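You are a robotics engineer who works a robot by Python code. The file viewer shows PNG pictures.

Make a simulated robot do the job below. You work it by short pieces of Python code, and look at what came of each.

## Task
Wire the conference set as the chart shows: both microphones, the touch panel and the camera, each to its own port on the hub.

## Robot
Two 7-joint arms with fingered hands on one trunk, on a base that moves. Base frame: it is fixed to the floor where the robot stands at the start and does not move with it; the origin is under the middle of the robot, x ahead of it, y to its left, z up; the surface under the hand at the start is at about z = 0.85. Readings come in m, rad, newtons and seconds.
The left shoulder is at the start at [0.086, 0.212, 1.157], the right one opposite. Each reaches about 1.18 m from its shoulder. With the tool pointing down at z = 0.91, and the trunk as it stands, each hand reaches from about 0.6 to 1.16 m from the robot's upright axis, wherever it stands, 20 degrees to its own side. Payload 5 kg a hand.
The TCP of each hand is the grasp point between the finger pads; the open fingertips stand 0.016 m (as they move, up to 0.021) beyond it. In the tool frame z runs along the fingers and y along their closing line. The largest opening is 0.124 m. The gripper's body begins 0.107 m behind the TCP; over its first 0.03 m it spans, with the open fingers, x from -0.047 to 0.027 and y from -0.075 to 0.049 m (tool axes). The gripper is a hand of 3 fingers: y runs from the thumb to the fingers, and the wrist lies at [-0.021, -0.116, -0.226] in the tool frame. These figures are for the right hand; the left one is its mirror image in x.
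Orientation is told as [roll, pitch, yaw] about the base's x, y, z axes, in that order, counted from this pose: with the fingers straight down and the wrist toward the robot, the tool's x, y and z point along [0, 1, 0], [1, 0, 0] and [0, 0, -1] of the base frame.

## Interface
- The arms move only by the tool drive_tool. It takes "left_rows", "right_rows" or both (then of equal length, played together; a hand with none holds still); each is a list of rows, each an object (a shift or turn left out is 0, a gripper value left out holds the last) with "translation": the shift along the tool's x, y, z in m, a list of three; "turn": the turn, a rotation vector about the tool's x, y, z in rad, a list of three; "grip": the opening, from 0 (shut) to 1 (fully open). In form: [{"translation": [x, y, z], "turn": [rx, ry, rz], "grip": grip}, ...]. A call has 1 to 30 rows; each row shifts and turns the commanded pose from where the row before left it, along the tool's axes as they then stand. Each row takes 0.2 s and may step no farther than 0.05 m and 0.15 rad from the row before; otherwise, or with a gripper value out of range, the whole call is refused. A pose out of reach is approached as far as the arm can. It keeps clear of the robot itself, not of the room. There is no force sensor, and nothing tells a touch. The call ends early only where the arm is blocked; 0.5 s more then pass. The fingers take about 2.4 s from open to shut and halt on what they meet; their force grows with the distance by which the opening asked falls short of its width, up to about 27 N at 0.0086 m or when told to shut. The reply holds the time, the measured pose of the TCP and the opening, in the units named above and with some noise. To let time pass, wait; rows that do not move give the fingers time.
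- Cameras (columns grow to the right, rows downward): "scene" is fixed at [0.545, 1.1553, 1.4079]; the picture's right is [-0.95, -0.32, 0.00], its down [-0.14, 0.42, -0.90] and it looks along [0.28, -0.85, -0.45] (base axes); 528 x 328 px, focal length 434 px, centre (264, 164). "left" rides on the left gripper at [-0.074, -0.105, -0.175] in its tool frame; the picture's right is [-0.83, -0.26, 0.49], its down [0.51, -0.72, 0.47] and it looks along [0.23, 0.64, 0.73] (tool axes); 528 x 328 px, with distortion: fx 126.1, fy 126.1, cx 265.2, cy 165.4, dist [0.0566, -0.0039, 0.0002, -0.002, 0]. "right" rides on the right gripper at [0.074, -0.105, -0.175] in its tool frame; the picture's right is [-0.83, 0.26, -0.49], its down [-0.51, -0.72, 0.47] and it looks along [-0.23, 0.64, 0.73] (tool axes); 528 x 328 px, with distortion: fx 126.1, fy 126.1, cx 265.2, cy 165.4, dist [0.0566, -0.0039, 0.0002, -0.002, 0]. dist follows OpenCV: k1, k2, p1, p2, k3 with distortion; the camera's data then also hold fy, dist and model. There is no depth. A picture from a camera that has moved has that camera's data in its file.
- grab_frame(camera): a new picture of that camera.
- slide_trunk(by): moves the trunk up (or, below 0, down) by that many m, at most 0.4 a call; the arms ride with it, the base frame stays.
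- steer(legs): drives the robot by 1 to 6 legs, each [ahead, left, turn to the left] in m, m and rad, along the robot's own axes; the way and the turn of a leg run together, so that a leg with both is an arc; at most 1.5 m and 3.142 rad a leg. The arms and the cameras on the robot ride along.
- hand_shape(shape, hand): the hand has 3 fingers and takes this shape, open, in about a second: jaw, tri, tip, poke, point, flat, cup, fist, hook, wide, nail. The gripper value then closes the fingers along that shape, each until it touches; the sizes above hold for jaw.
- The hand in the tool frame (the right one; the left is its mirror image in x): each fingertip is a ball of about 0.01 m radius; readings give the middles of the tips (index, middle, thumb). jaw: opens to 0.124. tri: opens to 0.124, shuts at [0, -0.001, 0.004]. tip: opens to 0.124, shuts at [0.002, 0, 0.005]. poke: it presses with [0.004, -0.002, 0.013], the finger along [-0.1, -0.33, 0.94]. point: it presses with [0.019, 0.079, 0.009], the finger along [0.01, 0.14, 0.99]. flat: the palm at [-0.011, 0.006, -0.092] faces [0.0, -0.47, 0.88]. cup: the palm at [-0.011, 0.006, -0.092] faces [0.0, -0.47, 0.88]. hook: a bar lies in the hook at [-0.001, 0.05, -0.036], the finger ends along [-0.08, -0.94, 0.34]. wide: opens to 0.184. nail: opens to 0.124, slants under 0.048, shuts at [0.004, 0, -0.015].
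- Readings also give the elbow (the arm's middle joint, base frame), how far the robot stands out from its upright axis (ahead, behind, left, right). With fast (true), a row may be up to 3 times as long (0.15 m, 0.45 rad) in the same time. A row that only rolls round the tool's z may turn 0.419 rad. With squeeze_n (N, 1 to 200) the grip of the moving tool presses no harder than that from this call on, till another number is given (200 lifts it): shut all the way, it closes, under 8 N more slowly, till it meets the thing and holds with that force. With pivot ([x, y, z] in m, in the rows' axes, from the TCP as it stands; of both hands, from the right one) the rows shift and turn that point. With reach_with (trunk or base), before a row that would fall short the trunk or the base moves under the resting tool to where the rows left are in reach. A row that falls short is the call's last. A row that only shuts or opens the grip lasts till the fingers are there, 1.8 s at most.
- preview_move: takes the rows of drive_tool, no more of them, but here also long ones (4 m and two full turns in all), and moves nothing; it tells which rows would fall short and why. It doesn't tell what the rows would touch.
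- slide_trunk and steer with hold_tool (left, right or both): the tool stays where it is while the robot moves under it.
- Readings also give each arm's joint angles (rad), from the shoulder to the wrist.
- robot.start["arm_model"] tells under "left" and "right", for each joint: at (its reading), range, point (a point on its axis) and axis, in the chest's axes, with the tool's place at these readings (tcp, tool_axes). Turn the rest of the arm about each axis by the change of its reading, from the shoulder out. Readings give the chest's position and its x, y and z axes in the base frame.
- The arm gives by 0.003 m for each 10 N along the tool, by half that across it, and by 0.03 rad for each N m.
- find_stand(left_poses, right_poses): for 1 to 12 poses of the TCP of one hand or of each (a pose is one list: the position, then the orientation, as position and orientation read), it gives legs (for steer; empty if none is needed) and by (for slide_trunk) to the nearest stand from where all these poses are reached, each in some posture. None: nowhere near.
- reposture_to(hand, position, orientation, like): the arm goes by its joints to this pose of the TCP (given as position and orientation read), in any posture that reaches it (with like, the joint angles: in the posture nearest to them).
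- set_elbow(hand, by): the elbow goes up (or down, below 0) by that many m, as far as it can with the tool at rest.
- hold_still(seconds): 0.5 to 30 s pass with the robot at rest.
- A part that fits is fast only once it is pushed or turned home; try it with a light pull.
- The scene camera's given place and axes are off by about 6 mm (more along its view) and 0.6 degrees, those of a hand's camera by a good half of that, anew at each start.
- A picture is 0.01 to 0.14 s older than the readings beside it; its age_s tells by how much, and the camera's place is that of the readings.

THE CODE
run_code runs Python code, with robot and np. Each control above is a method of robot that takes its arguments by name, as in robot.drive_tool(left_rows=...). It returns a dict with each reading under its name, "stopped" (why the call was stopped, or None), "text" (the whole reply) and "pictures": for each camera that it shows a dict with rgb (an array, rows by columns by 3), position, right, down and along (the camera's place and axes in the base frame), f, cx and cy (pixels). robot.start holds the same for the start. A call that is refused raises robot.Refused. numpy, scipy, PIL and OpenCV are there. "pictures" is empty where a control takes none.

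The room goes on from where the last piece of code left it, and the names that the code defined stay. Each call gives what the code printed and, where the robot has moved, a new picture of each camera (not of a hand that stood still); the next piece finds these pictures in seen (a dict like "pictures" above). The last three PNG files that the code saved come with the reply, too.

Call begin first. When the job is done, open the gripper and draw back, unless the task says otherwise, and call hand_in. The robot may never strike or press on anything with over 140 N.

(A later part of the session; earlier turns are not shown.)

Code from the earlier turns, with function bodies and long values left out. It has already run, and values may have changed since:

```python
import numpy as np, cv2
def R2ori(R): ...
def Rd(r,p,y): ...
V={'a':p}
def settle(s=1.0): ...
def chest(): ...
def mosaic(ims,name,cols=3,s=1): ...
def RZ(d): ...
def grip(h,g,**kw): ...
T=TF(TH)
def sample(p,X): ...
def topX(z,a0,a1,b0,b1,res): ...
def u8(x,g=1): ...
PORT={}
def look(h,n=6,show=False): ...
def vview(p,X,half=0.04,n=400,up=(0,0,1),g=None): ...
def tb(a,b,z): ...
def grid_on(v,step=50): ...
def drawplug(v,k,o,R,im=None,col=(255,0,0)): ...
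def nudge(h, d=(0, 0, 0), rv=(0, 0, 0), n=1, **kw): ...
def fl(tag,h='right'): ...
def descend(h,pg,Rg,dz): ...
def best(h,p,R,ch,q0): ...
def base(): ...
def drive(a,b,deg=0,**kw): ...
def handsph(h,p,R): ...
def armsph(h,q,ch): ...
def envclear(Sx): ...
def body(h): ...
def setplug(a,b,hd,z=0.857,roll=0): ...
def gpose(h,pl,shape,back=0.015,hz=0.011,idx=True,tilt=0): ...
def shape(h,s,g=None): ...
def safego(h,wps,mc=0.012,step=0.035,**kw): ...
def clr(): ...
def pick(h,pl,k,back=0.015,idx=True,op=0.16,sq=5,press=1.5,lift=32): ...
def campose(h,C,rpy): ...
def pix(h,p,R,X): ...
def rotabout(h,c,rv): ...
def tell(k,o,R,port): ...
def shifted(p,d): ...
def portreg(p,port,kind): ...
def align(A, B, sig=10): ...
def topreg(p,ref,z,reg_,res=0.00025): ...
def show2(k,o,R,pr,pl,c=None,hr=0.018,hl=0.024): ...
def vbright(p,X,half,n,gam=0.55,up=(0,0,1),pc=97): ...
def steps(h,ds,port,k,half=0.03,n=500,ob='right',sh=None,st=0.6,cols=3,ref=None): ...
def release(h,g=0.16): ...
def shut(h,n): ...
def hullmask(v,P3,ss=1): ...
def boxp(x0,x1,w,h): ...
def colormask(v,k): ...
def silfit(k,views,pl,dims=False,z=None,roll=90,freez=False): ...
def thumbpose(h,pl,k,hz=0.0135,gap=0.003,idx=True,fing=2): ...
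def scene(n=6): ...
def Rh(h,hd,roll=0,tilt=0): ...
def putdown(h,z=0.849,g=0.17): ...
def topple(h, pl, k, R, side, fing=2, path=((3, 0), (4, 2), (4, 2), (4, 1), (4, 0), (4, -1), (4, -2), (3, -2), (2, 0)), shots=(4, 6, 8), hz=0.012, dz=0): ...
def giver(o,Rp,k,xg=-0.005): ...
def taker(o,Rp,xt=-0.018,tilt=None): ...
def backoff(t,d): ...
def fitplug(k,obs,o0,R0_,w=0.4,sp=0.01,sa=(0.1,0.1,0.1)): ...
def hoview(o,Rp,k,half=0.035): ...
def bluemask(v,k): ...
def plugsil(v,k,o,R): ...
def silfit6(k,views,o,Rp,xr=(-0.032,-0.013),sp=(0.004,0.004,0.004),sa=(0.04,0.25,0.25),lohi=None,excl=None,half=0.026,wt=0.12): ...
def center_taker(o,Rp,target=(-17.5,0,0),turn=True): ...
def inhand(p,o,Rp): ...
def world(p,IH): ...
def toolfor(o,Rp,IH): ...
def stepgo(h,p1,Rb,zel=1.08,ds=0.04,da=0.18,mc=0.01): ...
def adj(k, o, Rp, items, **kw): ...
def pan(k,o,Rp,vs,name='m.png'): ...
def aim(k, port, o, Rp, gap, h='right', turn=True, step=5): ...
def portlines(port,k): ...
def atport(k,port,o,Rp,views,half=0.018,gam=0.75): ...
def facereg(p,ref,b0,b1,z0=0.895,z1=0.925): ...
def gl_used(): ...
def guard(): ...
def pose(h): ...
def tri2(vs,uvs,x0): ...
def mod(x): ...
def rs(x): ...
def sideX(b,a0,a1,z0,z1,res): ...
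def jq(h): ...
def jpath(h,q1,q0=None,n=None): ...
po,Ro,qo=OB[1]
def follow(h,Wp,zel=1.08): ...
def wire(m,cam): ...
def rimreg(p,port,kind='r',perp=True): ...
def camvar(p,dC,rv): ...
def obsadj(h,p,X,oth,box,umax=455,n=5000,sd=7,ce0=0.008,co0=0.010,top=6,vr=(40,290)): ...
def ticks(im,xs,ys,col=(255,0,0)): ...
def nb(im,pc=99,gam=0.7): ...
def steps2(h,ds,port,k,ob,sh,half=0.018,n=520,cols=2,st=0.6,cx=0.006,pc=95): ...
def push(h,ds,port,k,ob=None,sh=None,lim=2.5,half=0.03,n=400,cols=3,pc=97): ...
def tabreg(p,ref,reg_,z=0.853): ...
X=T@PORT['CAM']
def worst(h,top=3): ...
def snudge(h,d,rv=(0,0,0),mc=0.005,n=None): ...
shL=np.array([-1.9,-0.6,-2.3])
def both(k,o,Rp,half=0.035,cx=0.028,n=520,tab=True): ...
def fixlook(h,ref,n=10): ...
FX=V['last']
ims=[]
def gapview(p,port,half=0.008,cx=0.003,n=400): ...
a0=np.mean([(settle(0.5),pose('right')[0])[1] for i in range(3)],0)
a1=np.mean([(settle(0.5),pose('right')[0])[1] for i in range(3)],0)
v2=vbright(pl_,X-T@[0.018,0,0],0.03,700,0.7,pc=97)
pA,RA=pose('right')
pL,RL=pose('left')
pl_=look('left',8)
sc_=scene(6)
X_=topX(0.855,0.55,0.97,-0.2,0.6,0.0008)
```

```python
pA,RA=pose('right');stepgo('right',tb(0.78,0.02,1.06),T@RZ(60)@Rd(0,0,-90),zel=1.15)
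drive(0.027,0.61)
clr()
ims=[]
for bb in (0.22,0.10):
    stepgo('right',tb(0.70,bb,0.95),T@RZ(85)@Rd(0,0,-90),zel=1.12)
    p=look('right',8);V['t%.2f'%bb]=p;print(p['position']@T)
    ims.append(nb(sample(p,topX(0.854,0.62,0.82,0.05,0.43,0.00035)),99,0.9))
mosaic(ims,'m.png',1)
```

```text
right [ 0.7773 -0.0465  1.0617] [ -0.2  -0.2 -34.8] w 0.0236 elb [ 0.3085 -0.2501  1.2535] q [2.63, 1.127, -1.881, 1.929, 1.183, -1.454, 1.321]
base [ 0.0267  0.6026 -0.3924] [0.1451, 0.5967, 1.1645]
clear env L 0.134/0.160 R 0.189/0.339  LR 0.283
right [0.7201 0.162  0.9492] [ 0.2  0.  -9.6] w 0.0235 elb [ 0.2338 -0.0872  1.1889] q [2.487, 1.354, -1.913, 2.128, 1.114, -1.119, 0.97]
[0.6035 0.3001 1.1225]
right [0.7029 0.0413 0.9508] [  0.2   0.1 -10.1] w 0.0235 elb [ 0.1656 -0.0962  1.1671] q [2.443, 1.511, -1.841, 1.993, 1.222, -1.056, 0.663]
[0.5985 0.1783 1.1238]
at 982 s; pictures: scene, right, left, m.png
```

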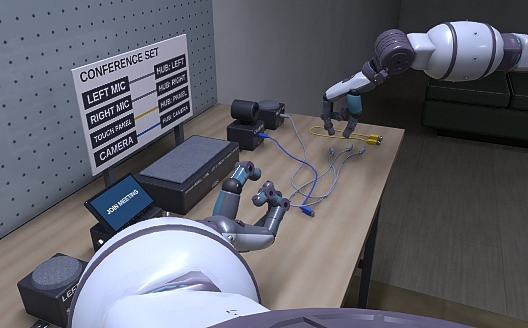

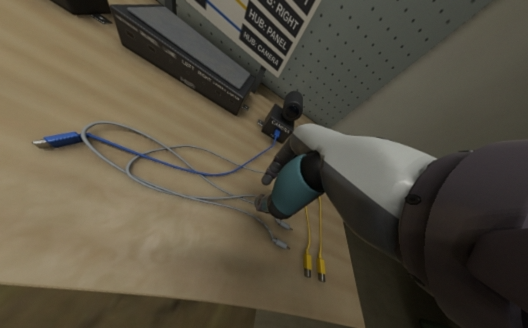

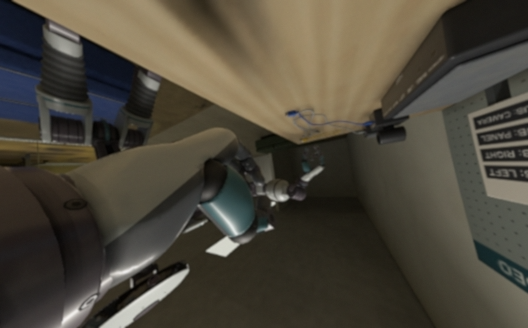

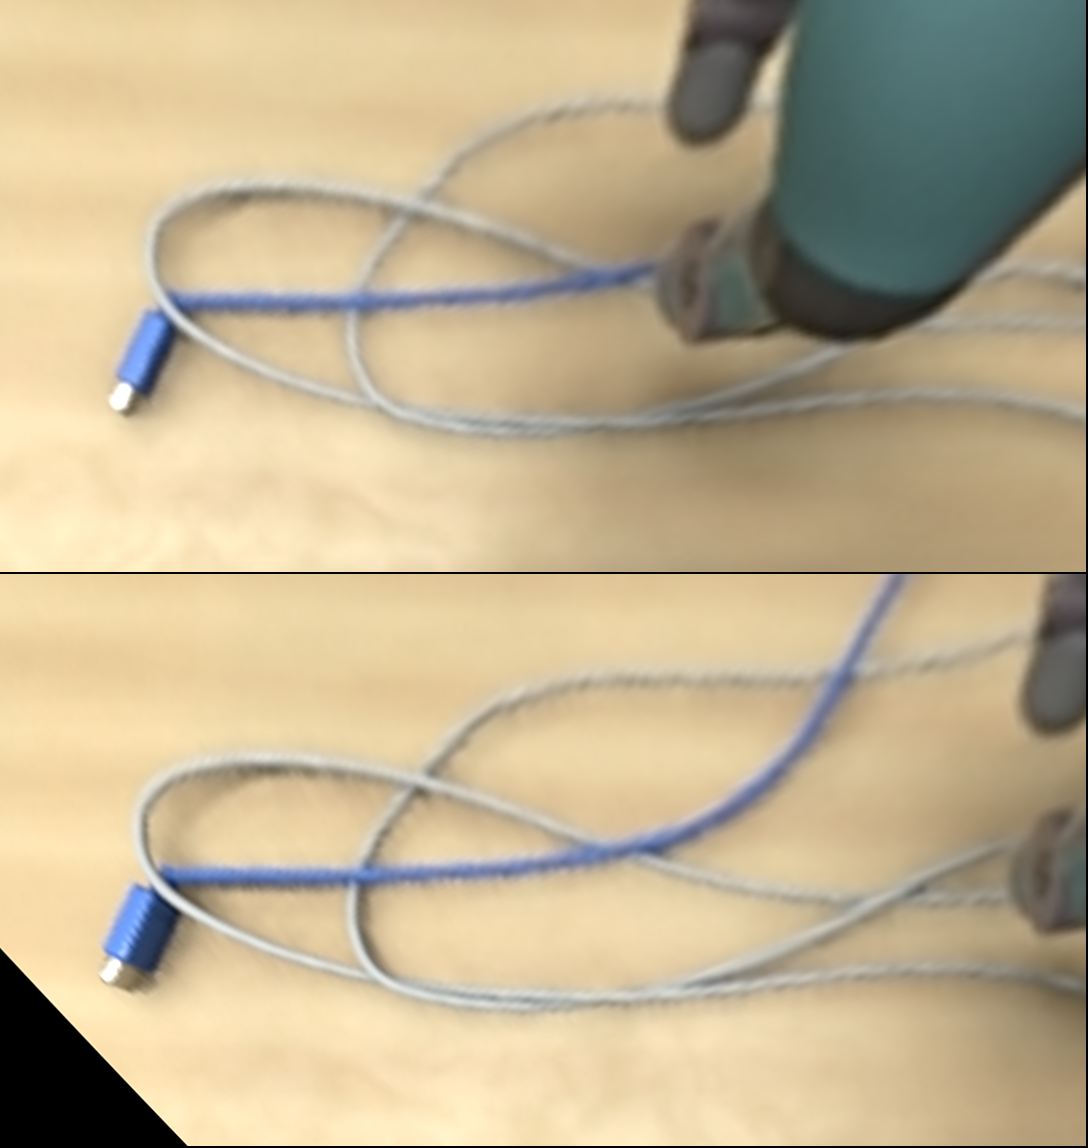

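```python
shape('right','nail',0.18)
cordP=setplug(0.7475,0.366,135,0.863,0)
pg,Rg_=gpose('right',cordP,'nail',0.0,hz=0.014);print(np.degrees(R2ori(T.T@Rg_)))
ok=stepgo('right',pg+[0,0,0.08],Rg_,zel=1.12) and stepgo('right',pg+[0,0,0.035],Rg_,zel=1.12);clr()
pr_=look('right',8);print(pr_['position']@T)
Xt=topX(0.863,0.66,0.79,0.30,0.43,0.00025)
ims=[nb(sample(p,Xt),99,0.9) for p in (pr_,V['t0.22'])]
ims=[ticks(im,[(0.43-0.366)/0.00025],[(0.79-0.7475)/0.00025]) for im in ims];mosaic(ims,'m.png',2)
```

```text
nail 986.4 w 0.0222 gap 42.5 [[5.0, 20.4, -14.3], [-13.1, -3.8, -56.4], [2.8, -22.0, -16.2]]
[ 0.  0. 45.]
right [0.7772 0.3007 0.9289] [-0.2  0.1 40.2] w 0.0222 elb [ 0.344  -0.0484  1.1845] q [2.281, 1.115, -1.756, 1.927, 1.593, -0.852, 0.017]
right [0.7789 0.2981 0.8844] [-0.2  0.1 40.2] w 0.0222 elb [ 0.3457 -0.0505  1.175 ] q [2.234, 1.11, -1.792, 1.915, 1.552, -0.785, 0.016]
clear env L 0.135/0.160 R 0.014/0.168  LR 0.221
[0.626  0.3382 1.0574]
at 996 s; pictures: scene, right, m.png
```

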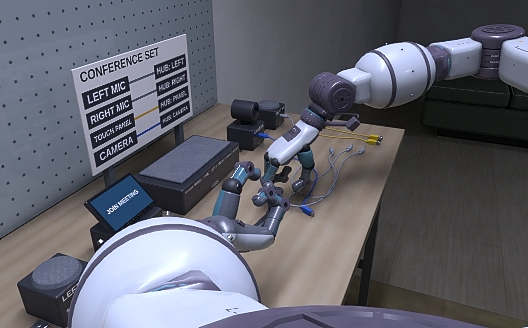

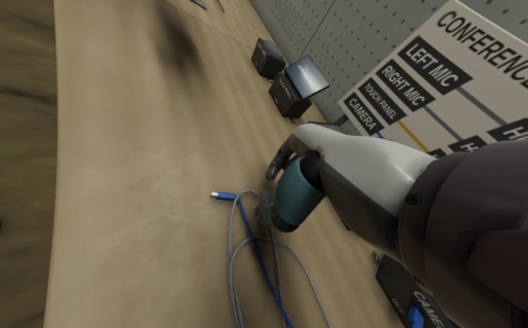

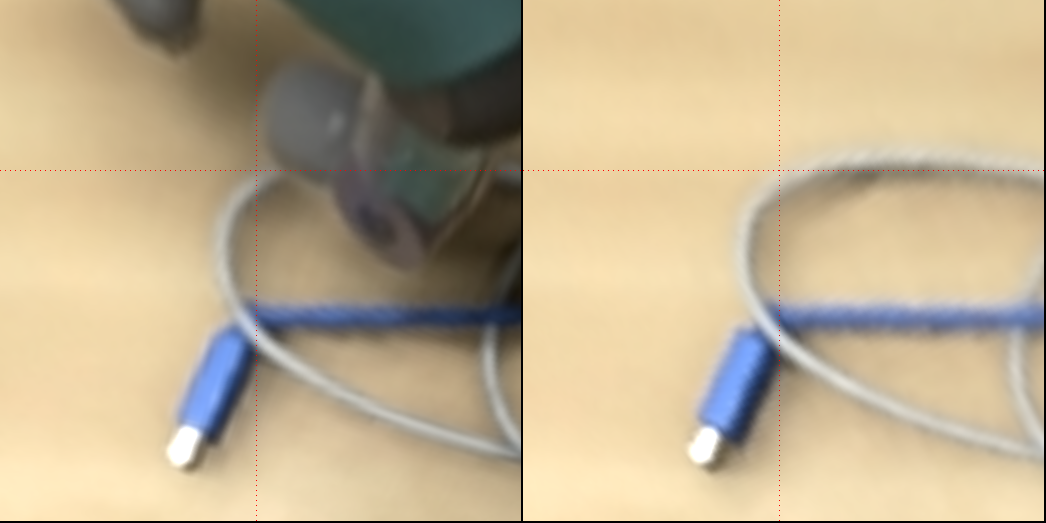

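```python
pg,Rg_=gpose('right',setplug(0.7425,0.368,135,0.863,0),'nail',0.0,hz=0.0135)
descend('right',pg,Rg_,14);descend('right',pg,Rg_,0)
grip('right',0.0,squeeze_n=5);settle(1.0);fl('','right')
nudge('right',[0,0,42],n=6);settle(0.7);fl('','right')
pr_=look('right',6);pl_=look('left',6)
mosaic([vbright(p,tb(0.72,0.37,0.875),0.08,520,0.9,pc=99) for p in (pr_,pl_)],'m.png',2)
```

```text
descend 14 [ 1.   0.9 14.7] [ 0.    0.   -0.07]
descend 0 [-0.9 -1.7 -1.5] [ 0.    0.   -0.07]
 1002.0 w 0.0001 gap 19.4 [[6.2, 6.7, -14.2], [-13.4, -4.1, -67.6], [2.8, -12.3, -16.0]]
 1004.4 w 0.0001 gap 19.4 [[6.2, 6.7, -14.2], [-12.8, -3.8, -69.1], [2.8, -12.3, -16.0]]
at 1004 s; pictures: scene, right, m.png
```

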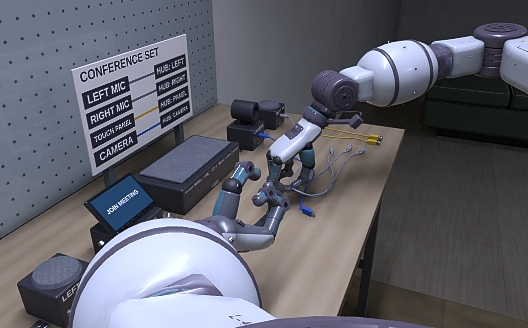

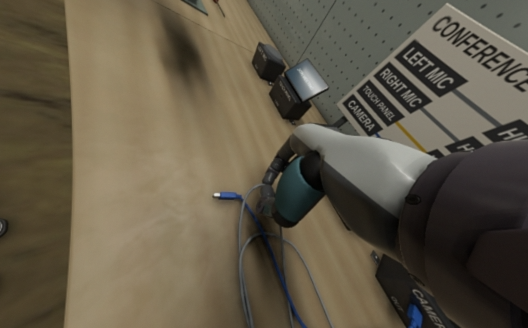

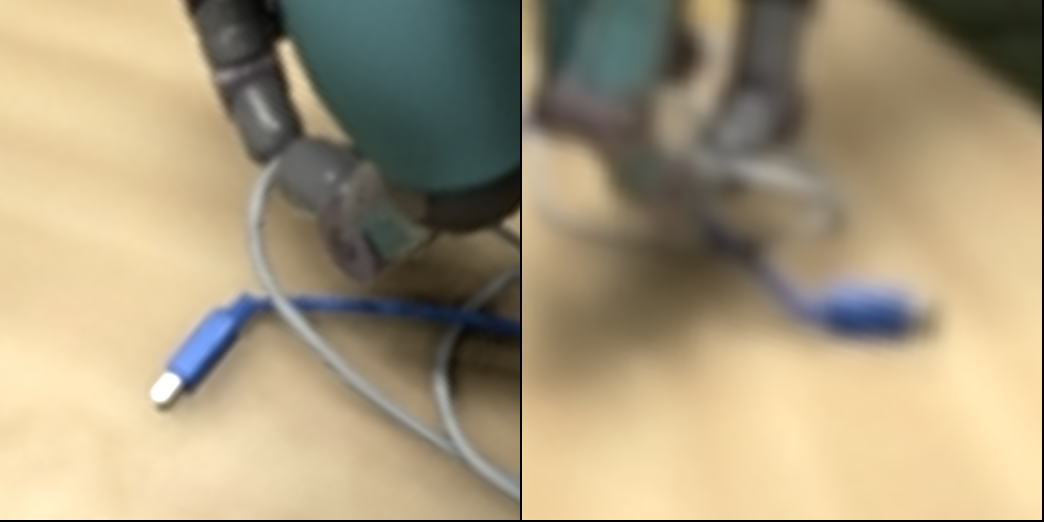

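```python
snudge('right',[-25,40,5],[0,0,10]);snudge('right',[-25,45,-10],[0,0,10]);settle(0.8);clr()
pr_=look('right',6);pl_=look('left',6)
mosaic([nb(sample(pr_,topX(0.86,0.60,0.82,0.22,0.50,0.0005)),99,0.9),vbright(pl_,tb(0.70,0.40,0.865),0.09,440,0.9,pc=99)['rgb']],'m.png',2)
```

```text
clear env L 0.135/0.160 R 0.014/0.167  LR 0.127
at 1009 s; pictures: scene, right, m.png
```

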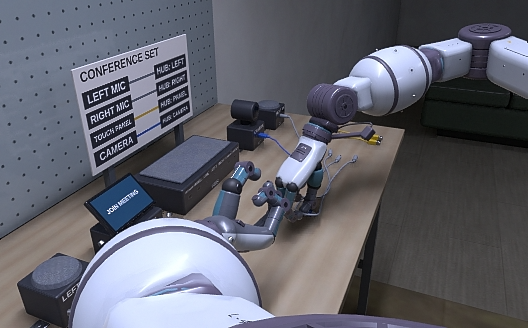

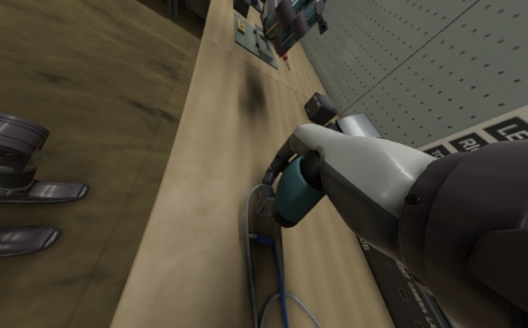

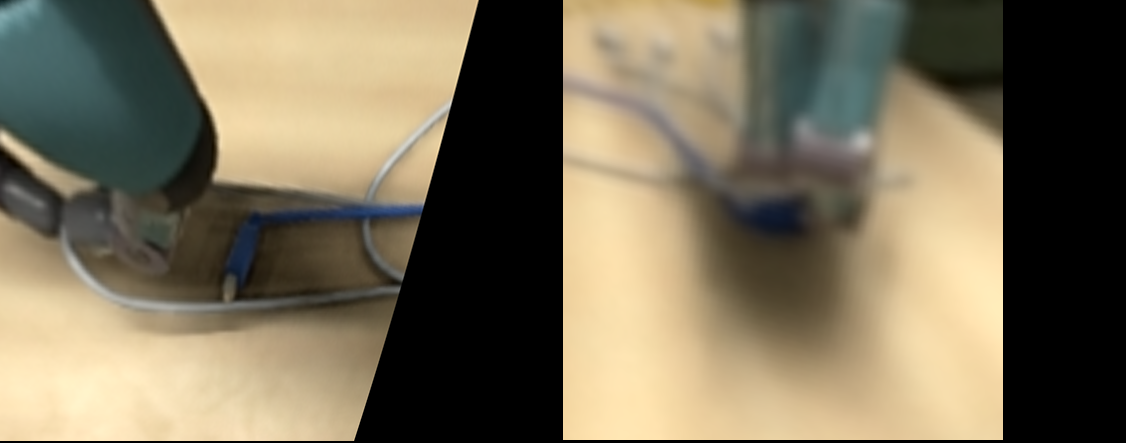

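```python
nudge('right',[3,0,(0.854-pose('right')[0][2])*1000],n=5);settle(0.6);release('right',0.18)
nudge('right',[0,0,60],n=6);settle(0.5)
stepgo('right',tb(0.72,0.27,0.93),T@RZ(85)@Rd(0,0,-90),zel=1.12)
pr_=look('right',8)
mosaic([nb(sample(pr_,topX(0.856,0.60,0.82,0.16,0.52,0.0004)),99,0.9)],'m.png',1)
```

```text
right [0.7396 0.2087 0.9328] [ 0.  -0.1 -9.8] w 0.0229 elb [ 0.2817 -0.0765  1.1911] q [2.34, 1.257, -1.822, 2.129, 1.028, -1.143, 1.096]
at 1024 s; pictures: scene, right, m.png
```

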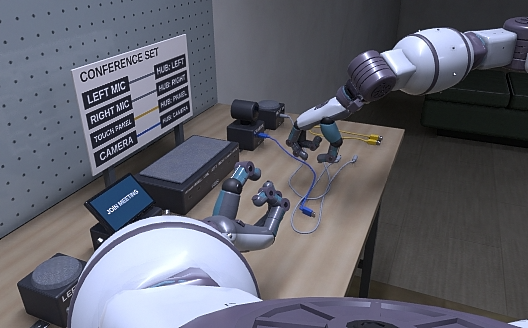

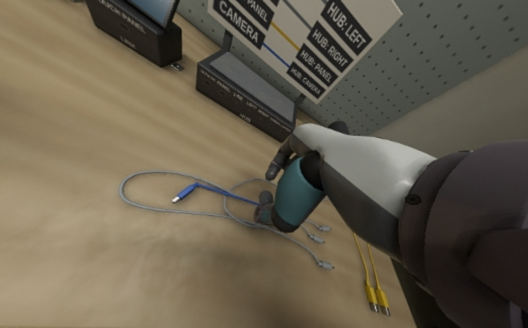

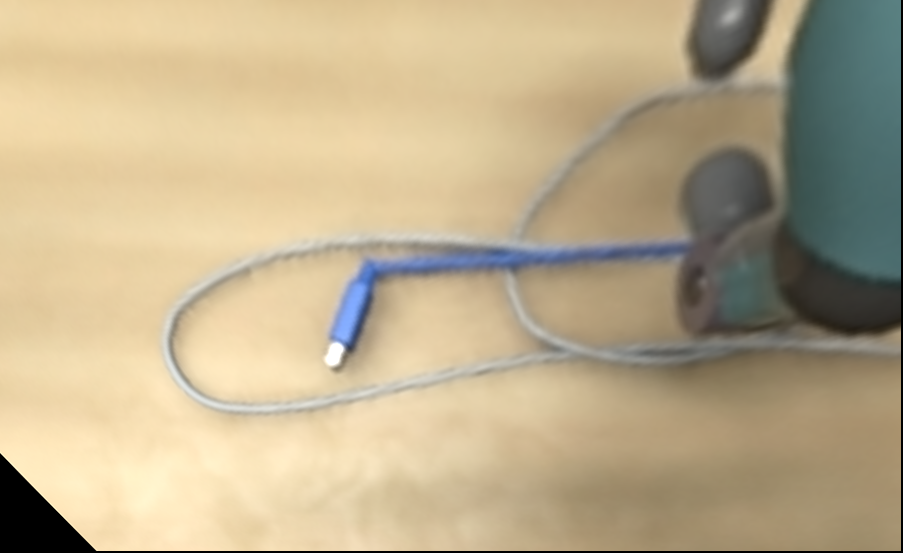

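```python
B2=silfit('b',[pr_],setplug(0.6835,0.384,160,0.858,90))
pg,Rg_=gpose('right',B2,'nail',0.012)
for hd in (30,60,90):
    Rn=Rh('right',hd,45);e_,mg,q_,el=best('right',tb(0.82,0.38,0.865),Rn,chest(),jq('right'));print(hd,'%.4f %.2f'%(e_,mg),q_.round(2),el.round(3))
grip('right',0.15)
ok=stepgo('right',pg+[0,0,0.09],Rg_,zel=1.12) and stepgo('right',pg+[0,0,0.04],Rg_,zel=1.12);clr()
pr2=look('right',8);B2=silfit('b',[pr_,pr2],B2)
mosaic([drawplug(vview(p,B2[0]-0.01*B2[1][:,0],0.04,450),'b',*B2) for p in (pr_,pr2)],'m.png',2)
```

```text
b [0.6824 0.3839 0.8582] hd 157.0 dims [0.0245 0.0145 0.0077] rms 0.120
30 0.0000 0.57 [ 2.14  0.8  -1.7   1.44  1.73 -1.43  1.66] [0.47  0.033 1.159]
60 0.0000 0.52 [ 2.17  0.71 -1.76  1.31  1.77 -1.48  1.1 ] [0.502 0.066 1.17 ]
90 0.0000 0.49 [ 2.19  0.62 -1.81  1.24  1.76 -1.51  0.59] [0.528 0.099 1.179]
right [0.7282 0.3196 0.9347] [-0.1 -0.4 62.2] w 0.0188 elb [ 0.3365 -0.0571  1.1805] q [2.262, 1.14, -1.716, 1.948, 1.887, -0.922, -0.473]
right [0.7245 0.3178 0.8868] [ 0.   0.3 62.4] w 0.0188 elb [ 0.3362 -0.0557  1.167 ] q [2.199, 1.138, -1.747, 1.948, 1.836, -0.862, -0.489]
clear env L 0.135/0.160 R 0.017/0.169  LR 0.193
b [0.6816 0.3841 0.8582] hd 157.9 dims [0.0245 0.0145 0.0077] rms 0.167
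at 1034 s; pictures: scene, right, m.png
```

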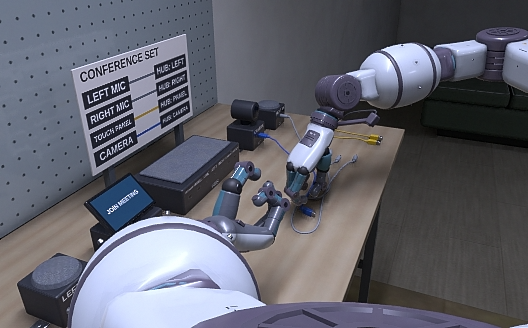

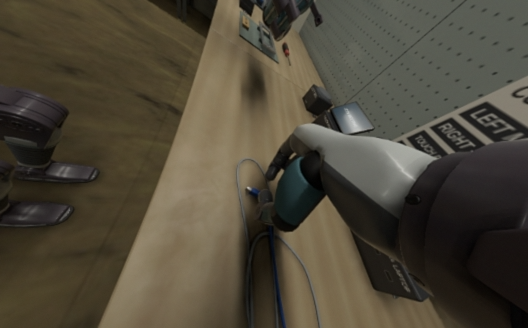

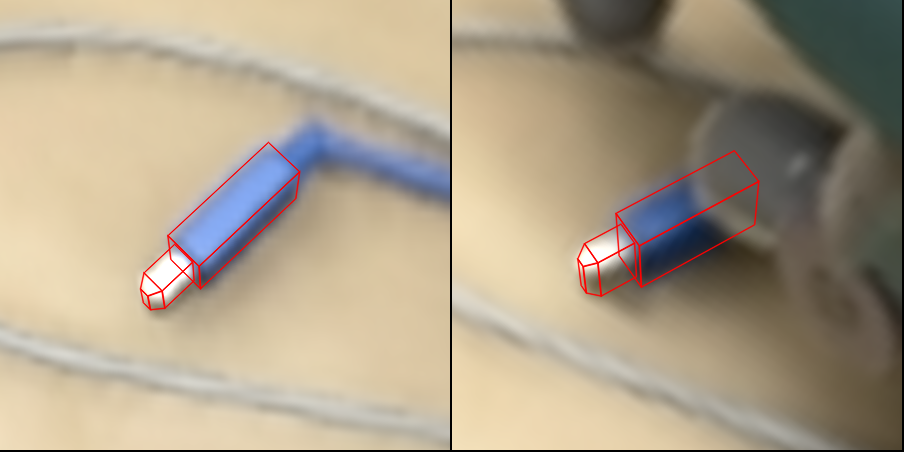

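```python
pick('right',B2,'b',back=0.011,idx=True,sq=7,press=-0.5,lift=48)
```

```text
descend 18 [ 0.5  2.1 17.8] [-0.45  0.12 -0.38]
descend 5 [ 1.3 -1.5  4.2] [ 0.21 -0.09  0.08]
down [-0.4 -0.4  2.6]
down 1038.7 w 0.0188 gap 39.6 [[4.9, 19.4, -15.0], [-13.6, -3.9, -57.6], [3.1, -20.1, -16.1]]
shut 1041.2 w 0.0052 gap 25.1 [[6.3, 11.2, -14.9], [-12.8, -3.3, -71.9], [2.2, -13.5, -16.7]]
[-0.4 -0.4  2.5]
up 1043.4 w 0.0052 gap 25.1 [[6.3, 11.2, -14.9], [-12.8, -3.3, -71.9], [2.2, -13.5, -16.7]]
at 1043 s; pictures: scene, right, m.png
```

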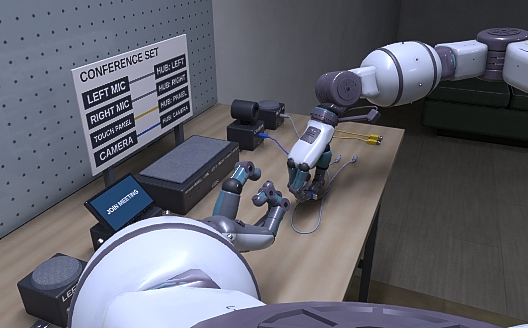

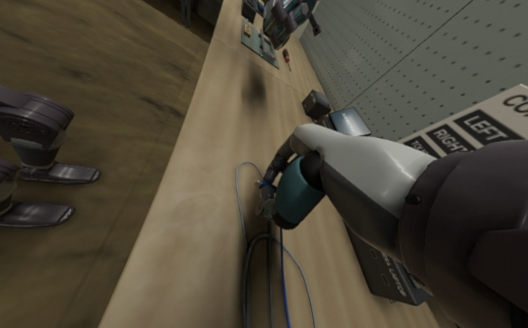

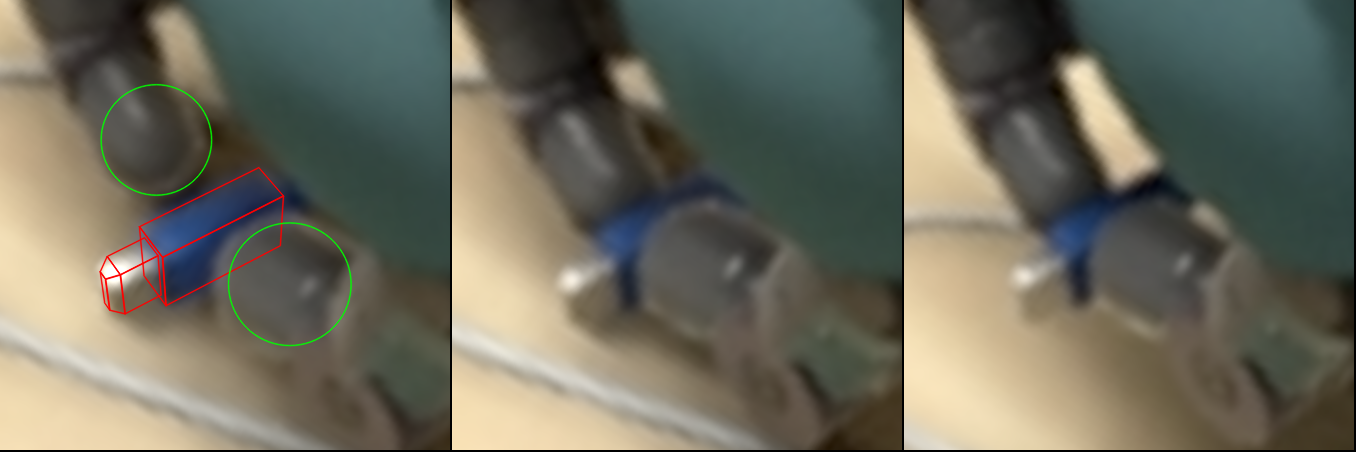

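```python
cB=np.array([0.0042,-0.0005,-0.015])
Rn=Rh('right',35,0);ok=stepgo('right',tb(0.78,0.35,0.93)-Rh('right',100,0)@cB,Rh('right',100,0),zel=1.12) and stepgo('right',tb(0.83,0.335,0.925)-Rn@cB,Rn,zel=1.12);fl('','right')
Rn=Rh('right',35,48)
if ok: ok=stepgo('right',tb(0.83,0.335,0.915)-Rn@cB,Rn,zel=1.12);fl('','right');clr()
pl_=look('left',6);pr_=look('right',6);print(pl_['position']@T)
mosaic([vbright(p,tb(0.83,0.335,0.90),0.07,520,0.9,pc=99) for p in (pr_,pl_)],'m.png',2)
```

```text
right [0.8082 0.279  0.9179] [-0.1 -0.2  5.4] w 0.005 elb [ 0.3616 -0.0424  1.1917] q [2.285, 1.077, -1.792, 1.974, 1.115, -0.995, 0.873]
right [0.8502 0.2632 0.9092] [  0.2   0.3 -59.9] w 0.0049 elb [0.4691 0.0334 1.1938] q [2.231, 0.801, -1.763, 1.787, 1.012, -1.672, 1.943]
 1056.8 w 0.0049 gap 24.8 [[6.3, 11.2, -14.9], [-12.8, -3.3, -71.9], [4.6, -13.5, -16.6]]
right [0.8477 0.2723 0.9041] [ -0.5  47.7 -60.1] w 0.0039 elb [0.462  0.026  1.1432] q [2.061, 0.826, -1.518, 1.361, 1.71, -1.587, 1.491]
 1061.8 w 0.0039 gap 24.2 [[6.8, 9.8, -13.3], [-12.8, -3.3, -71.9], [3.3, -13.8, -17.1]]
clear env L 0.135/0.158 R 0.028/0.136  LR 0.288
[0.8042 0.7975 1.0423]
at 1062 s; pictures: scene, right, m.png
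```

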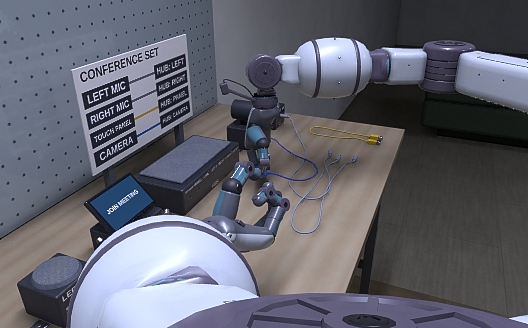

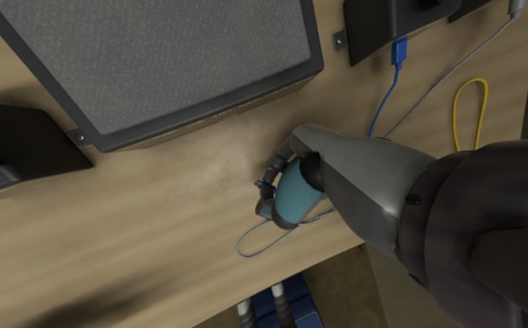

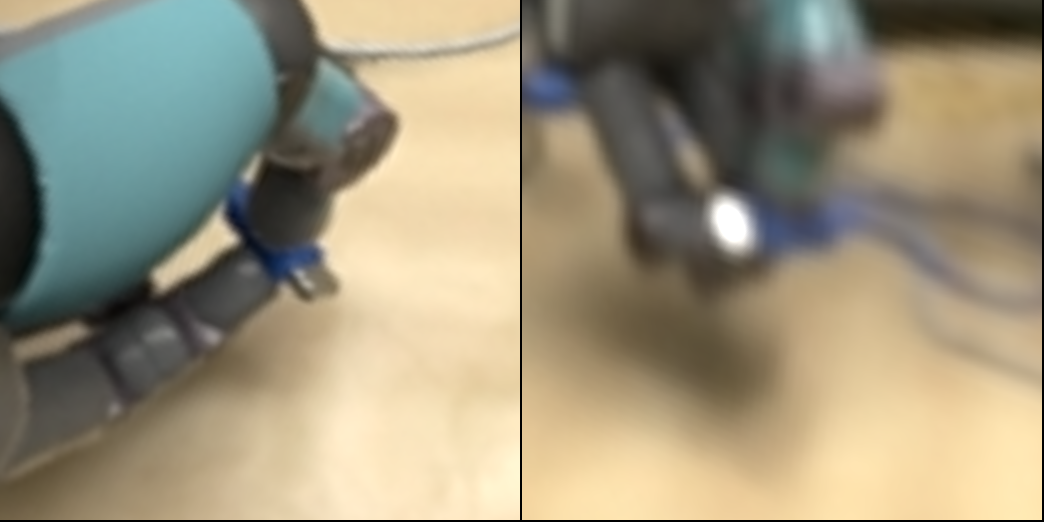

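```python
nudge('right',[0,0,-33],n=5);settle(0.6);release('right',0.16);fl('','right')
pA,RA=pose('right');d_=(-RA[:,2]*0.03+np.array([0,0,0.004]))@T*1000;snudge('right',d_,mc=-0.02);snudge('right',[0,0,45]);settle(0.5)
pr_=look('right',6);pl_=look('left',6)
mosaic([vbright(p,tb(0.83,0.335,0.86),0.07,520,0.9,pc=99) for p in (pr_,pl_)],'m.png',2)
```

```text
1068.0 w 0.0202 gap 41.1 [[4.3, 20.3, -13.8], [-13.6, -3.2, -56.7], [3.3, -20.7, -15.9]]
at 1072 s; pictures: scene, right, m.png
```

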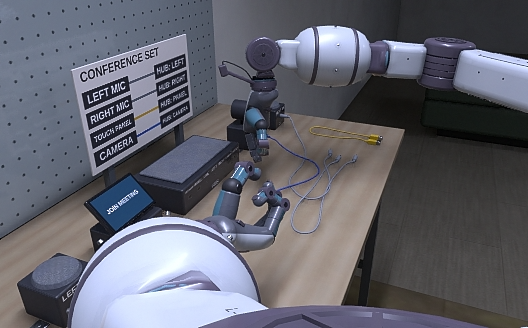

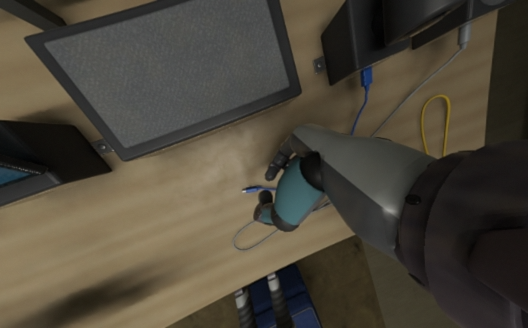

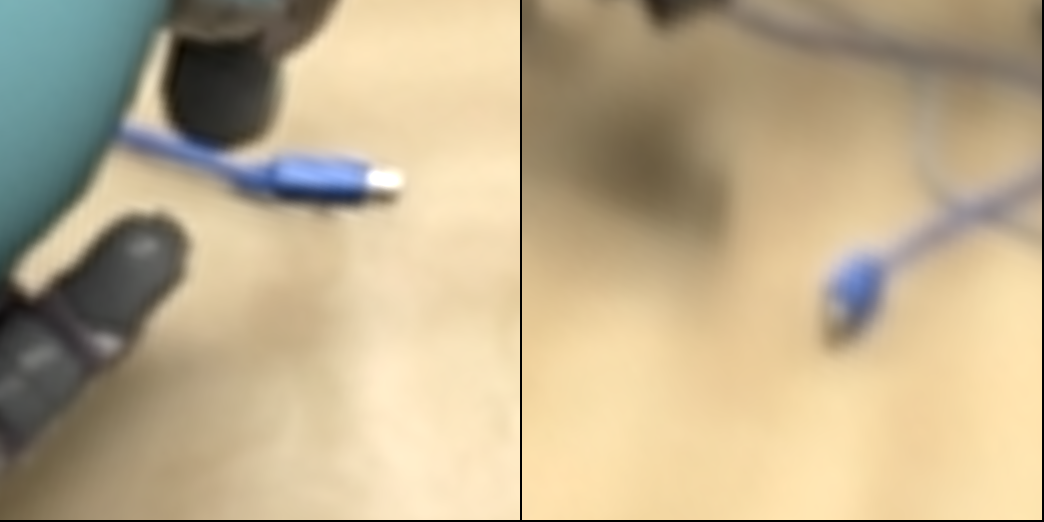

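```python
Rn=Rh('right',60,0);stepgo('right',tb(0.825,0.35,0.93)-Rn@cB,Rn,zel=1.12)
pr2=look('right',8)
mosaic([grid_on({'rgb':nb(sample(p,topX(0.858,0.77,0.89,0.30,0.42,0.00025)),99,0.9)}) if False else ticks(nb(sample(p,topX(0.858,0.77,0.89,0.30,0.42,0.00025)),99,0.9),np.arange(0,480,80),np.arange(0,480,80)) for p in (pr_,pr2)],'m.png',2)
for ro in (60,90,110,125):
  for hd in (35,60):
    Rn=Rh('right',hd,ro);pn=tb(0.83,0.335,0.97)-Rn@cB;e_,mg,q_,el=best('right',pn,Rn,chest(),[2.061, 0.826, -1.518, 1.361, 1.71, -1.587, 1.491]);print(ro,hd,'%.4f %.2f'%(e_,mg),q_.round(2),el.round(3),'%.3f %.3f'%(envclear(handsph('right',pn,Rn)),envclear(armsph('right',q_,chest()))))
```

```text
right [0.8502 0.2789 0.916 ] [  0.    0.1 -35.1] w 0.0218 elb [0.4351 0.0062 1.1724] q [2.155, 0.892, -1.658, 1.874, 0.92, -1.475, 1.56]
60 35 0.0000 0.42 [ 2.25  0.8  -1.75  1.24  2.07 -1.59  1.37] [0.467 0.034 1.2  ] 0.069 0.160
60 60 0.0000 0.31 [ 2.31  0.66 -1.92  1.07  2.12 -1.69  0.89] [0.512 0.085 1.225] 0.049 0.145
90 35 0.0001 0.17 [ 2.06  0.71 -1.63  0.89  2.45 -1.84  1.2 ] [0.499 0.065 1.136] 0.042 0.052
90 60 0.0005 -0.15 [ 2.15  0.39 -2.12  0.45  2.57 -2.16  0.63] [0.581 0.192 1.158] 0.017 0.071
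110 35 0.0002 -0.04 [ 1.91  0.62 -1.47  0.67  2.62 -2.05  1.22] [0.518 0.1   1.079] 0.020 -0.024
110 60 0.0242 -0.47 [ 2.01  0.29 -2.09  0.18  2.76 -2.47  0.68] [0.592 0.236 1.09 ] -0.008 0.017
125 35 0.0005 -0.18 [ 1.79  0.54 -1.27  0.54  2.71 -2.19  1.32] [0.527 0.13  1.034] 0.003 -0.031
125 60 0.0377 -0.60 [ 1.92  0.3  -1.86  0.19  2.86 -2.61  0.94] [0.585 0.235 1.058] -0.038 -0.028
at 1078 s; pictures: scene, right, m.png
```

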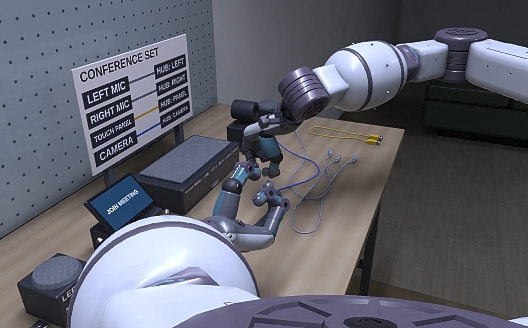

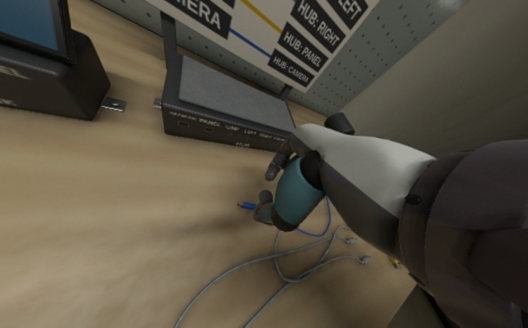

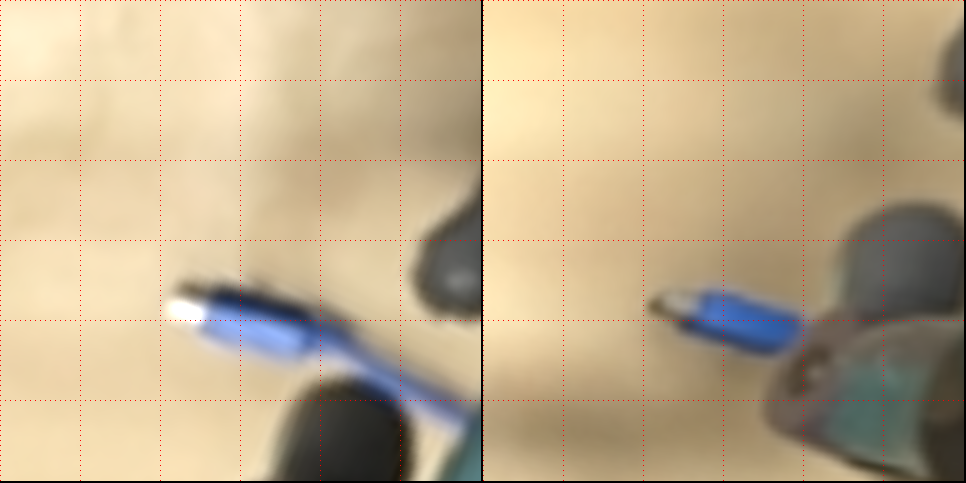

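```python
B2=silfit('b',[pr_,pr2],setplug(0.8125,0.368,76,0.858,90))
pg,Rg_=gpose('right',B2,'nail',0.012)
stepgo('right',pg+[0,0,0.04],Rg_,zel=1.12)
pick('right',B2,'b',back=0.012,idx=True,sq=8,press=0.5,lift=48)
for ro in (90,100,110):
  for hd in (-10,10,25):
    Rn=Rh('right',hd,ro);pn=tb(0.82,0.36,0.99)-Rn@cB;e_,mg,q_,el=best('right',pn,Rn,chest(),[2.061, 0.826, -1.518, 1.361, 1.71, -1.587, 1.491]);print(ro,hd,'%.4f %.2f'%(e_,mg),q_.round(2),el.round(3),'%.3f %.3f'%(envclear(handsph('right',pn,Rn)),envclear(armsph('right',q_,chest()))))
```

```text
b [0.8122 0.3681 0.8582] hd 76.7 dims [0.0245 0.0145 0.0077] rms 0.120
right [0.8342 0.2822 0.887 ] [  0.1   0.2 -18.3] w 0.0218 elb [ 0.4096 -0.0144  1.1512] q [2.126, 0.969, -1.656, 1.93, 0.911, -1.276, 1.316]
descend 18 [ 1.   1.5 18.6] [-0.22  0.05  0.33]
descend 5 [ 0.1 -0.5  4.5] [ 0.14 -0.15  0.05]
down [0.7 1.  0. ]
down 1085.1 w 0.0218 gap 41.1 [[4.3, 20.3, -13.8], [-13.6, -3.2, -56.7], [3.3, -20.7, -15.9]]
shut 1087.6 w 0.0035 gap 25.2 [[5.1, 9.2, -14.0], [-13.4, -2.7, -70.0], [2.8, -15.7, -16.7]]
[ 0.7  0.9 -0.1]
up 1089.9 w 0.0035 gap 25.2 [[5.1, 9.2, -14.0], [-12.5, -2.9, -70.7], [2.8, -15.7, -16.7]]
90 -10 0.0000 0.74 [ 1.5   0.99 -0.77  1.6   1.99 -1.27  2.15] [ 0.352 -0.022  1.01 ] 0.082 0.122
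90 10 0.0000 0.48 [ 1.72  0.91 -1.02  1.35  2.18 -1.53  1.79] [ 0.409 -0.     1.048] 0.082 0.122
90 25 0.0000 0.31 [ 1.95  0.83 -1.35  1.15  2.35 -1.69  1.5 ] [0.457 0.025 1.102] 0.073 0.091
100 -10 0.0000 0.70 [ 1.43  1.   -0.76  1.58  2.16 -1.17  2.03] [ 0.339 -0.024  0.998] 0.073 0.096
100 10 0.0000 0.43 [ 1.57  0.85 -0.82  1.3   2.23 -1.57  1.77] [0.407 0.015 1.002] 0.073 0.094
100 25 0.0000 0.25 [ 1.84  0.79 -1.21  1.08  2.42 -1.76  1.5 ] [0.46  0.036 1.065] 0.067 0.053
110 -10 0.0000 0.49 [ 1.4   1.   -0.79  1.55  2.37 -1.09  1.86] [ 0.33  -0.025  0.991] 0.061 0.073
110 10 0.0000 0.46 [ 1.55  0.85 -0.85  1.26  2.4  -1.54  1.7 ] [0.403 0.016 0.992] 0.061 0.073
110 25 0.0000 0.18 [ 1.73  0.75 -1.06  1.02  2.48 -1.82  1.52] [0.462 0.05  1.028] 0.059 0.023
at 1090 s; pictures: scene, right, m.png
```

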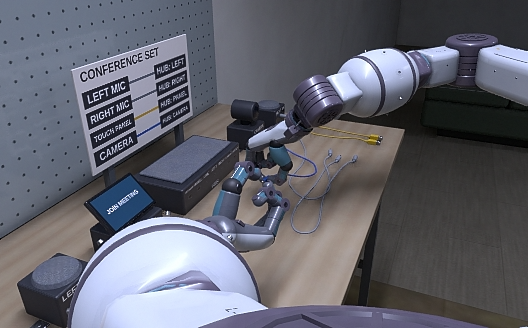

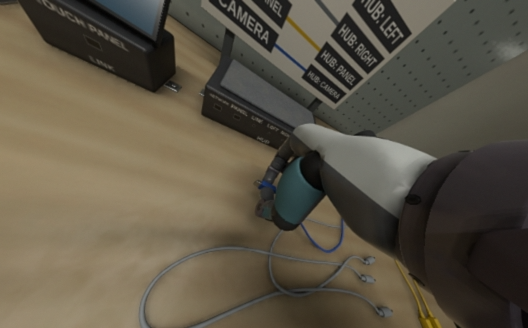

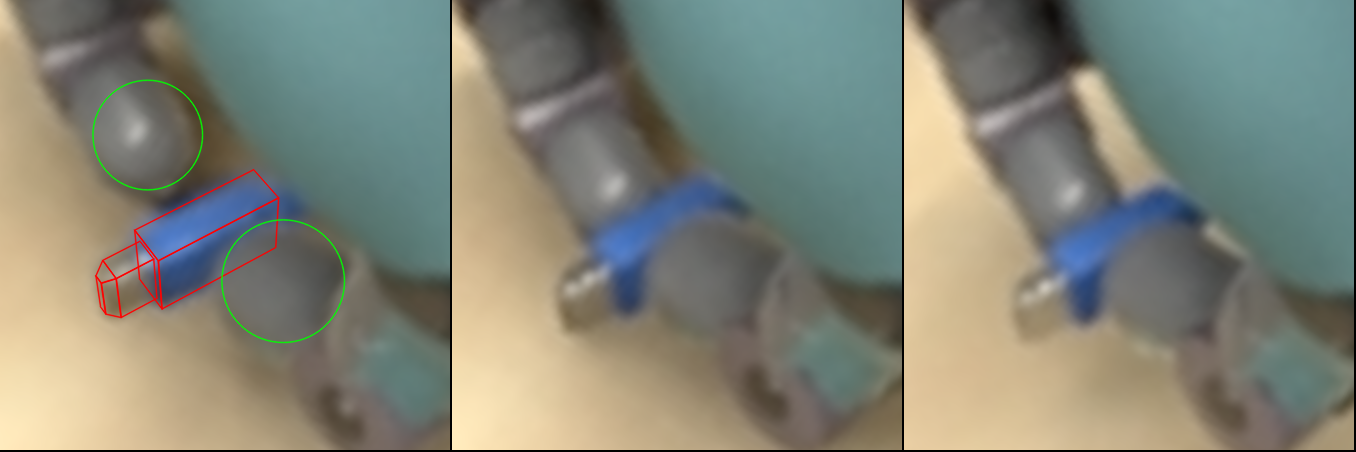

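```python
P_=tb(0.82,0.32,0.985)
ok=True
for hd,ro,z in ((40,20,0.95),(10,60,0.985),(5,112,0.99)):
    Rn=Rh('right',hd,ro)
    if ok: ok=stepgo('right',tb(0.82,0.32,z)-Rn@cB,Rn,zel=1.02);fl('','right')
clr();settle(25);fl('','right')
pl_=look('left',6);pr_=look('right',6)
mosaic([vbright(p,tb(0.82,0.28,0.95),0.12,520,0.9,pc=99) for p in (pr_,pl_)],'m.png',2)
```

```text
right [0.8373 0.2526 0.9375] [ -0.2  20.1 -55.1] w 0.0023 elb [0.442  0.0107 1.1741] q [2.169, 0.88, -1.566, 1.667, 1.3, -1.63, 1.646]
 1094.9 w 0.0023 gap 25.2 [[5.1, 9.2, -14.0], [-12.5, -2.9, -70.7], [2.8, -15.7, -16.7]]
right [0.8398 0.261  0.9764] [  0.6  60.  -84.1] w 0.0023 elb [ 0.4126 -0.0149  1.1406] q [2.058, 0.958, -1.375, 1.452, 1.888, -1.562, 1.892]
 1100.1 w 0.0023 gap 25.2 [[5.1, 9.2, -14.0], [-12.5, -2.9, -70.7], [2.8, -15.7, -16.7]]
right [0.8408 0.2655 0.9955] [-178.8   67.7   91.1] w 0.0023 elb [ 0.3761 -0.0156  1.0318] q [1.646, 0.972, -1.082, 1.271, 2.604, -1.431, 1.602]
 1106.5 w 0.0023 gap 25.2 [[5.1, 9.2, -14.0], [-12.5, -2.9, -70.7], [2.8, -15.7, -16.7]]
clear env L 0.135/0.158 R 0.040/0.087  LR 0.282
 1131.5 w 0.0028 gap 25.2 [[5.1, 9.2, -14.0], [-12.5, -2.9, -70.7], [2.8, -15.7, -16.7]]
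at 1132 s; pictures: scene, right, m.png
```

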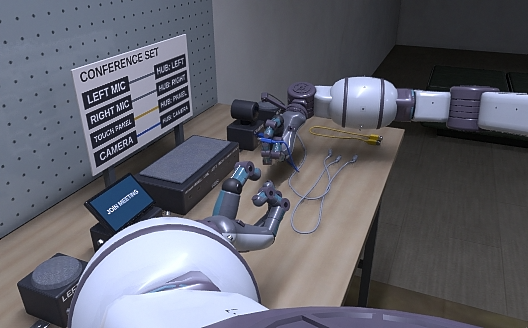

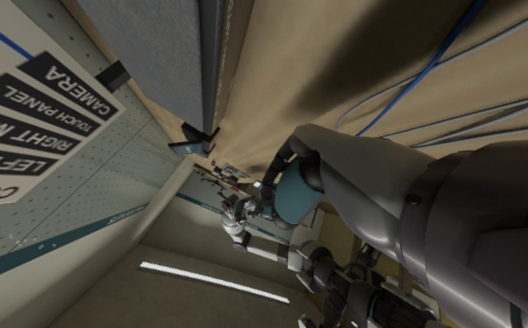

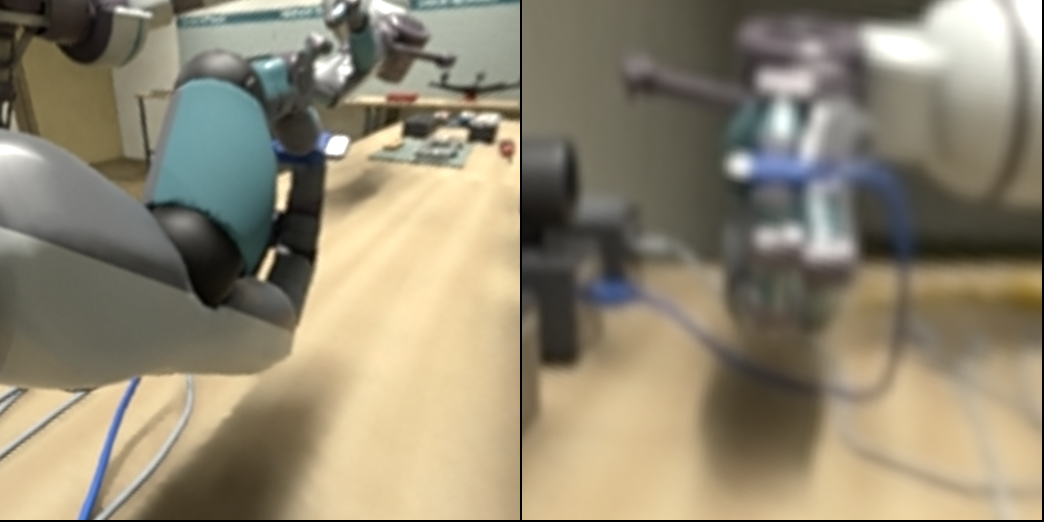

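```python
Rn=Rh('right',25,85);ok=stepgo('right',tb(0.82,0.335,0.95)-Rn@cB,Rn,zel=1.06)
Rn=Rh('right',35,70);ok=ok and stepgo('right',tb(0.82,0.345,0.915)-Rn@cB,Rn,zel=1.08,mc=0.005);clr();worst('right')
if ok:
    nudge('right',[0,0,-17],n=3);settle(0.6);release('right',0.13);fl('','right')
    pA,RA=pose('right');d_=(-RA[:,2]*0.035+np.array([0,0,0.004]))@T*1000;snudge('right',d_,mc=-0.02);snudge('right',[0,0,45]);settle(0.5)
pr_=look('right',6);pl_=look('left',6)
mosaic([vbright(p,tb(0.82,0.35,0.86),0.07,520,0.9,pc=99) for p in (pr_,pl_)],'m.png',2)
```

```text
right [0.835  0.2795 0.9468] [  0.1  84.6 -69.6] w 0.0021 elb [0.4514 0.0207 1.1087] q [1.963, 0.848, -1.445, 1.138, 2.292, -1.655, 1.428]
right [0.835  0.2842 0.9098] [  0.4  70.  -59.4] w 0.0021 elb [0.472  0.0339 1.1256] q [2.044, 0.801, -1.541, 1.173, 2.086, -1.649, 1.332]
clear env L 0.135/0.159 R 0.016/0.092  LR 0.287
right (np.float64(0.0164), 'box', 0, 'sph', 7, [0.83, 0.316, 0.895], np.float64(0.028))
right (np.float64(0.0479), 'box', 1, 'sph', 4, [0.861, 0.269, 0.946], np.float64(0.042))
right (np.float64(0.1021), 'box', 9, 'sph', 17, [0.89, 0.198, 1.097], np.float64(0.055))
 1146.5 w 0.0169 gap 36.6 [[4.9, 17.8, -14.6], [-12.6, -4.2, -57.5], [2.8, -18.7, -16.4]]
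at 1151 s; pictures: scene, right, m.png
```

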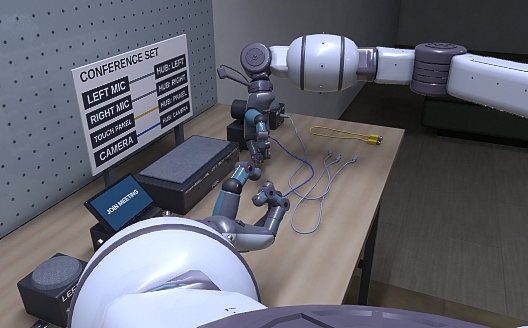

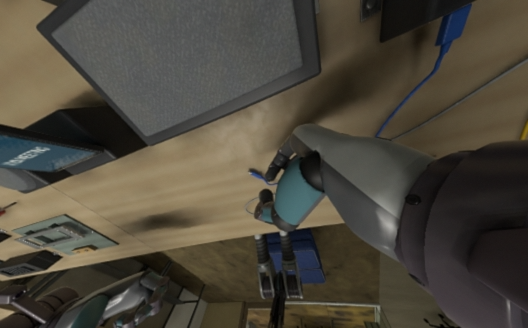

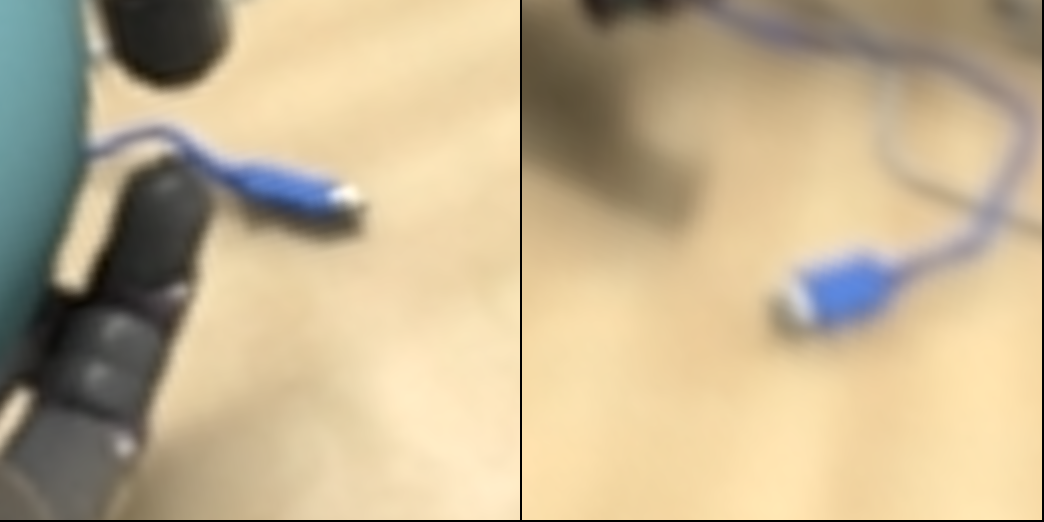

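```python
prA=pr_
Rn=Rh('right',50,0);stepgo('right',tb(0.80,0.325,0.94)-Rn@cB,Rn,zel=1.12)
pr2=look('right',8)
mosaic([ticks(nb(sample(p,topX(0.856,0.77,0.89,0.30,0.42,0.00025)),99,0.9),np.arange(0,480,80),np.arange(0,480,80)) for p in (prA,pr2,pl_)],'m.png',3);print([(p['position']@T).round(3) for p in (prA,pr2,pl_)])
```

```text
right [0.8216 0.2565 0.9284] [  0.3   0.1 -44.7] w 0.0177 elb [ 0.4279 -0.0007  1.2024] q [2.321, 0.915, -1.805, 1.929, 1.002, -1.539, 1.74]
[array([0.96 , 0.262, 1.113]), array([0.761, 0.446, 1.101]), array([0.804, 0.797, 1.042])]
at 1158 s; pictures: scene, right, m.png
```

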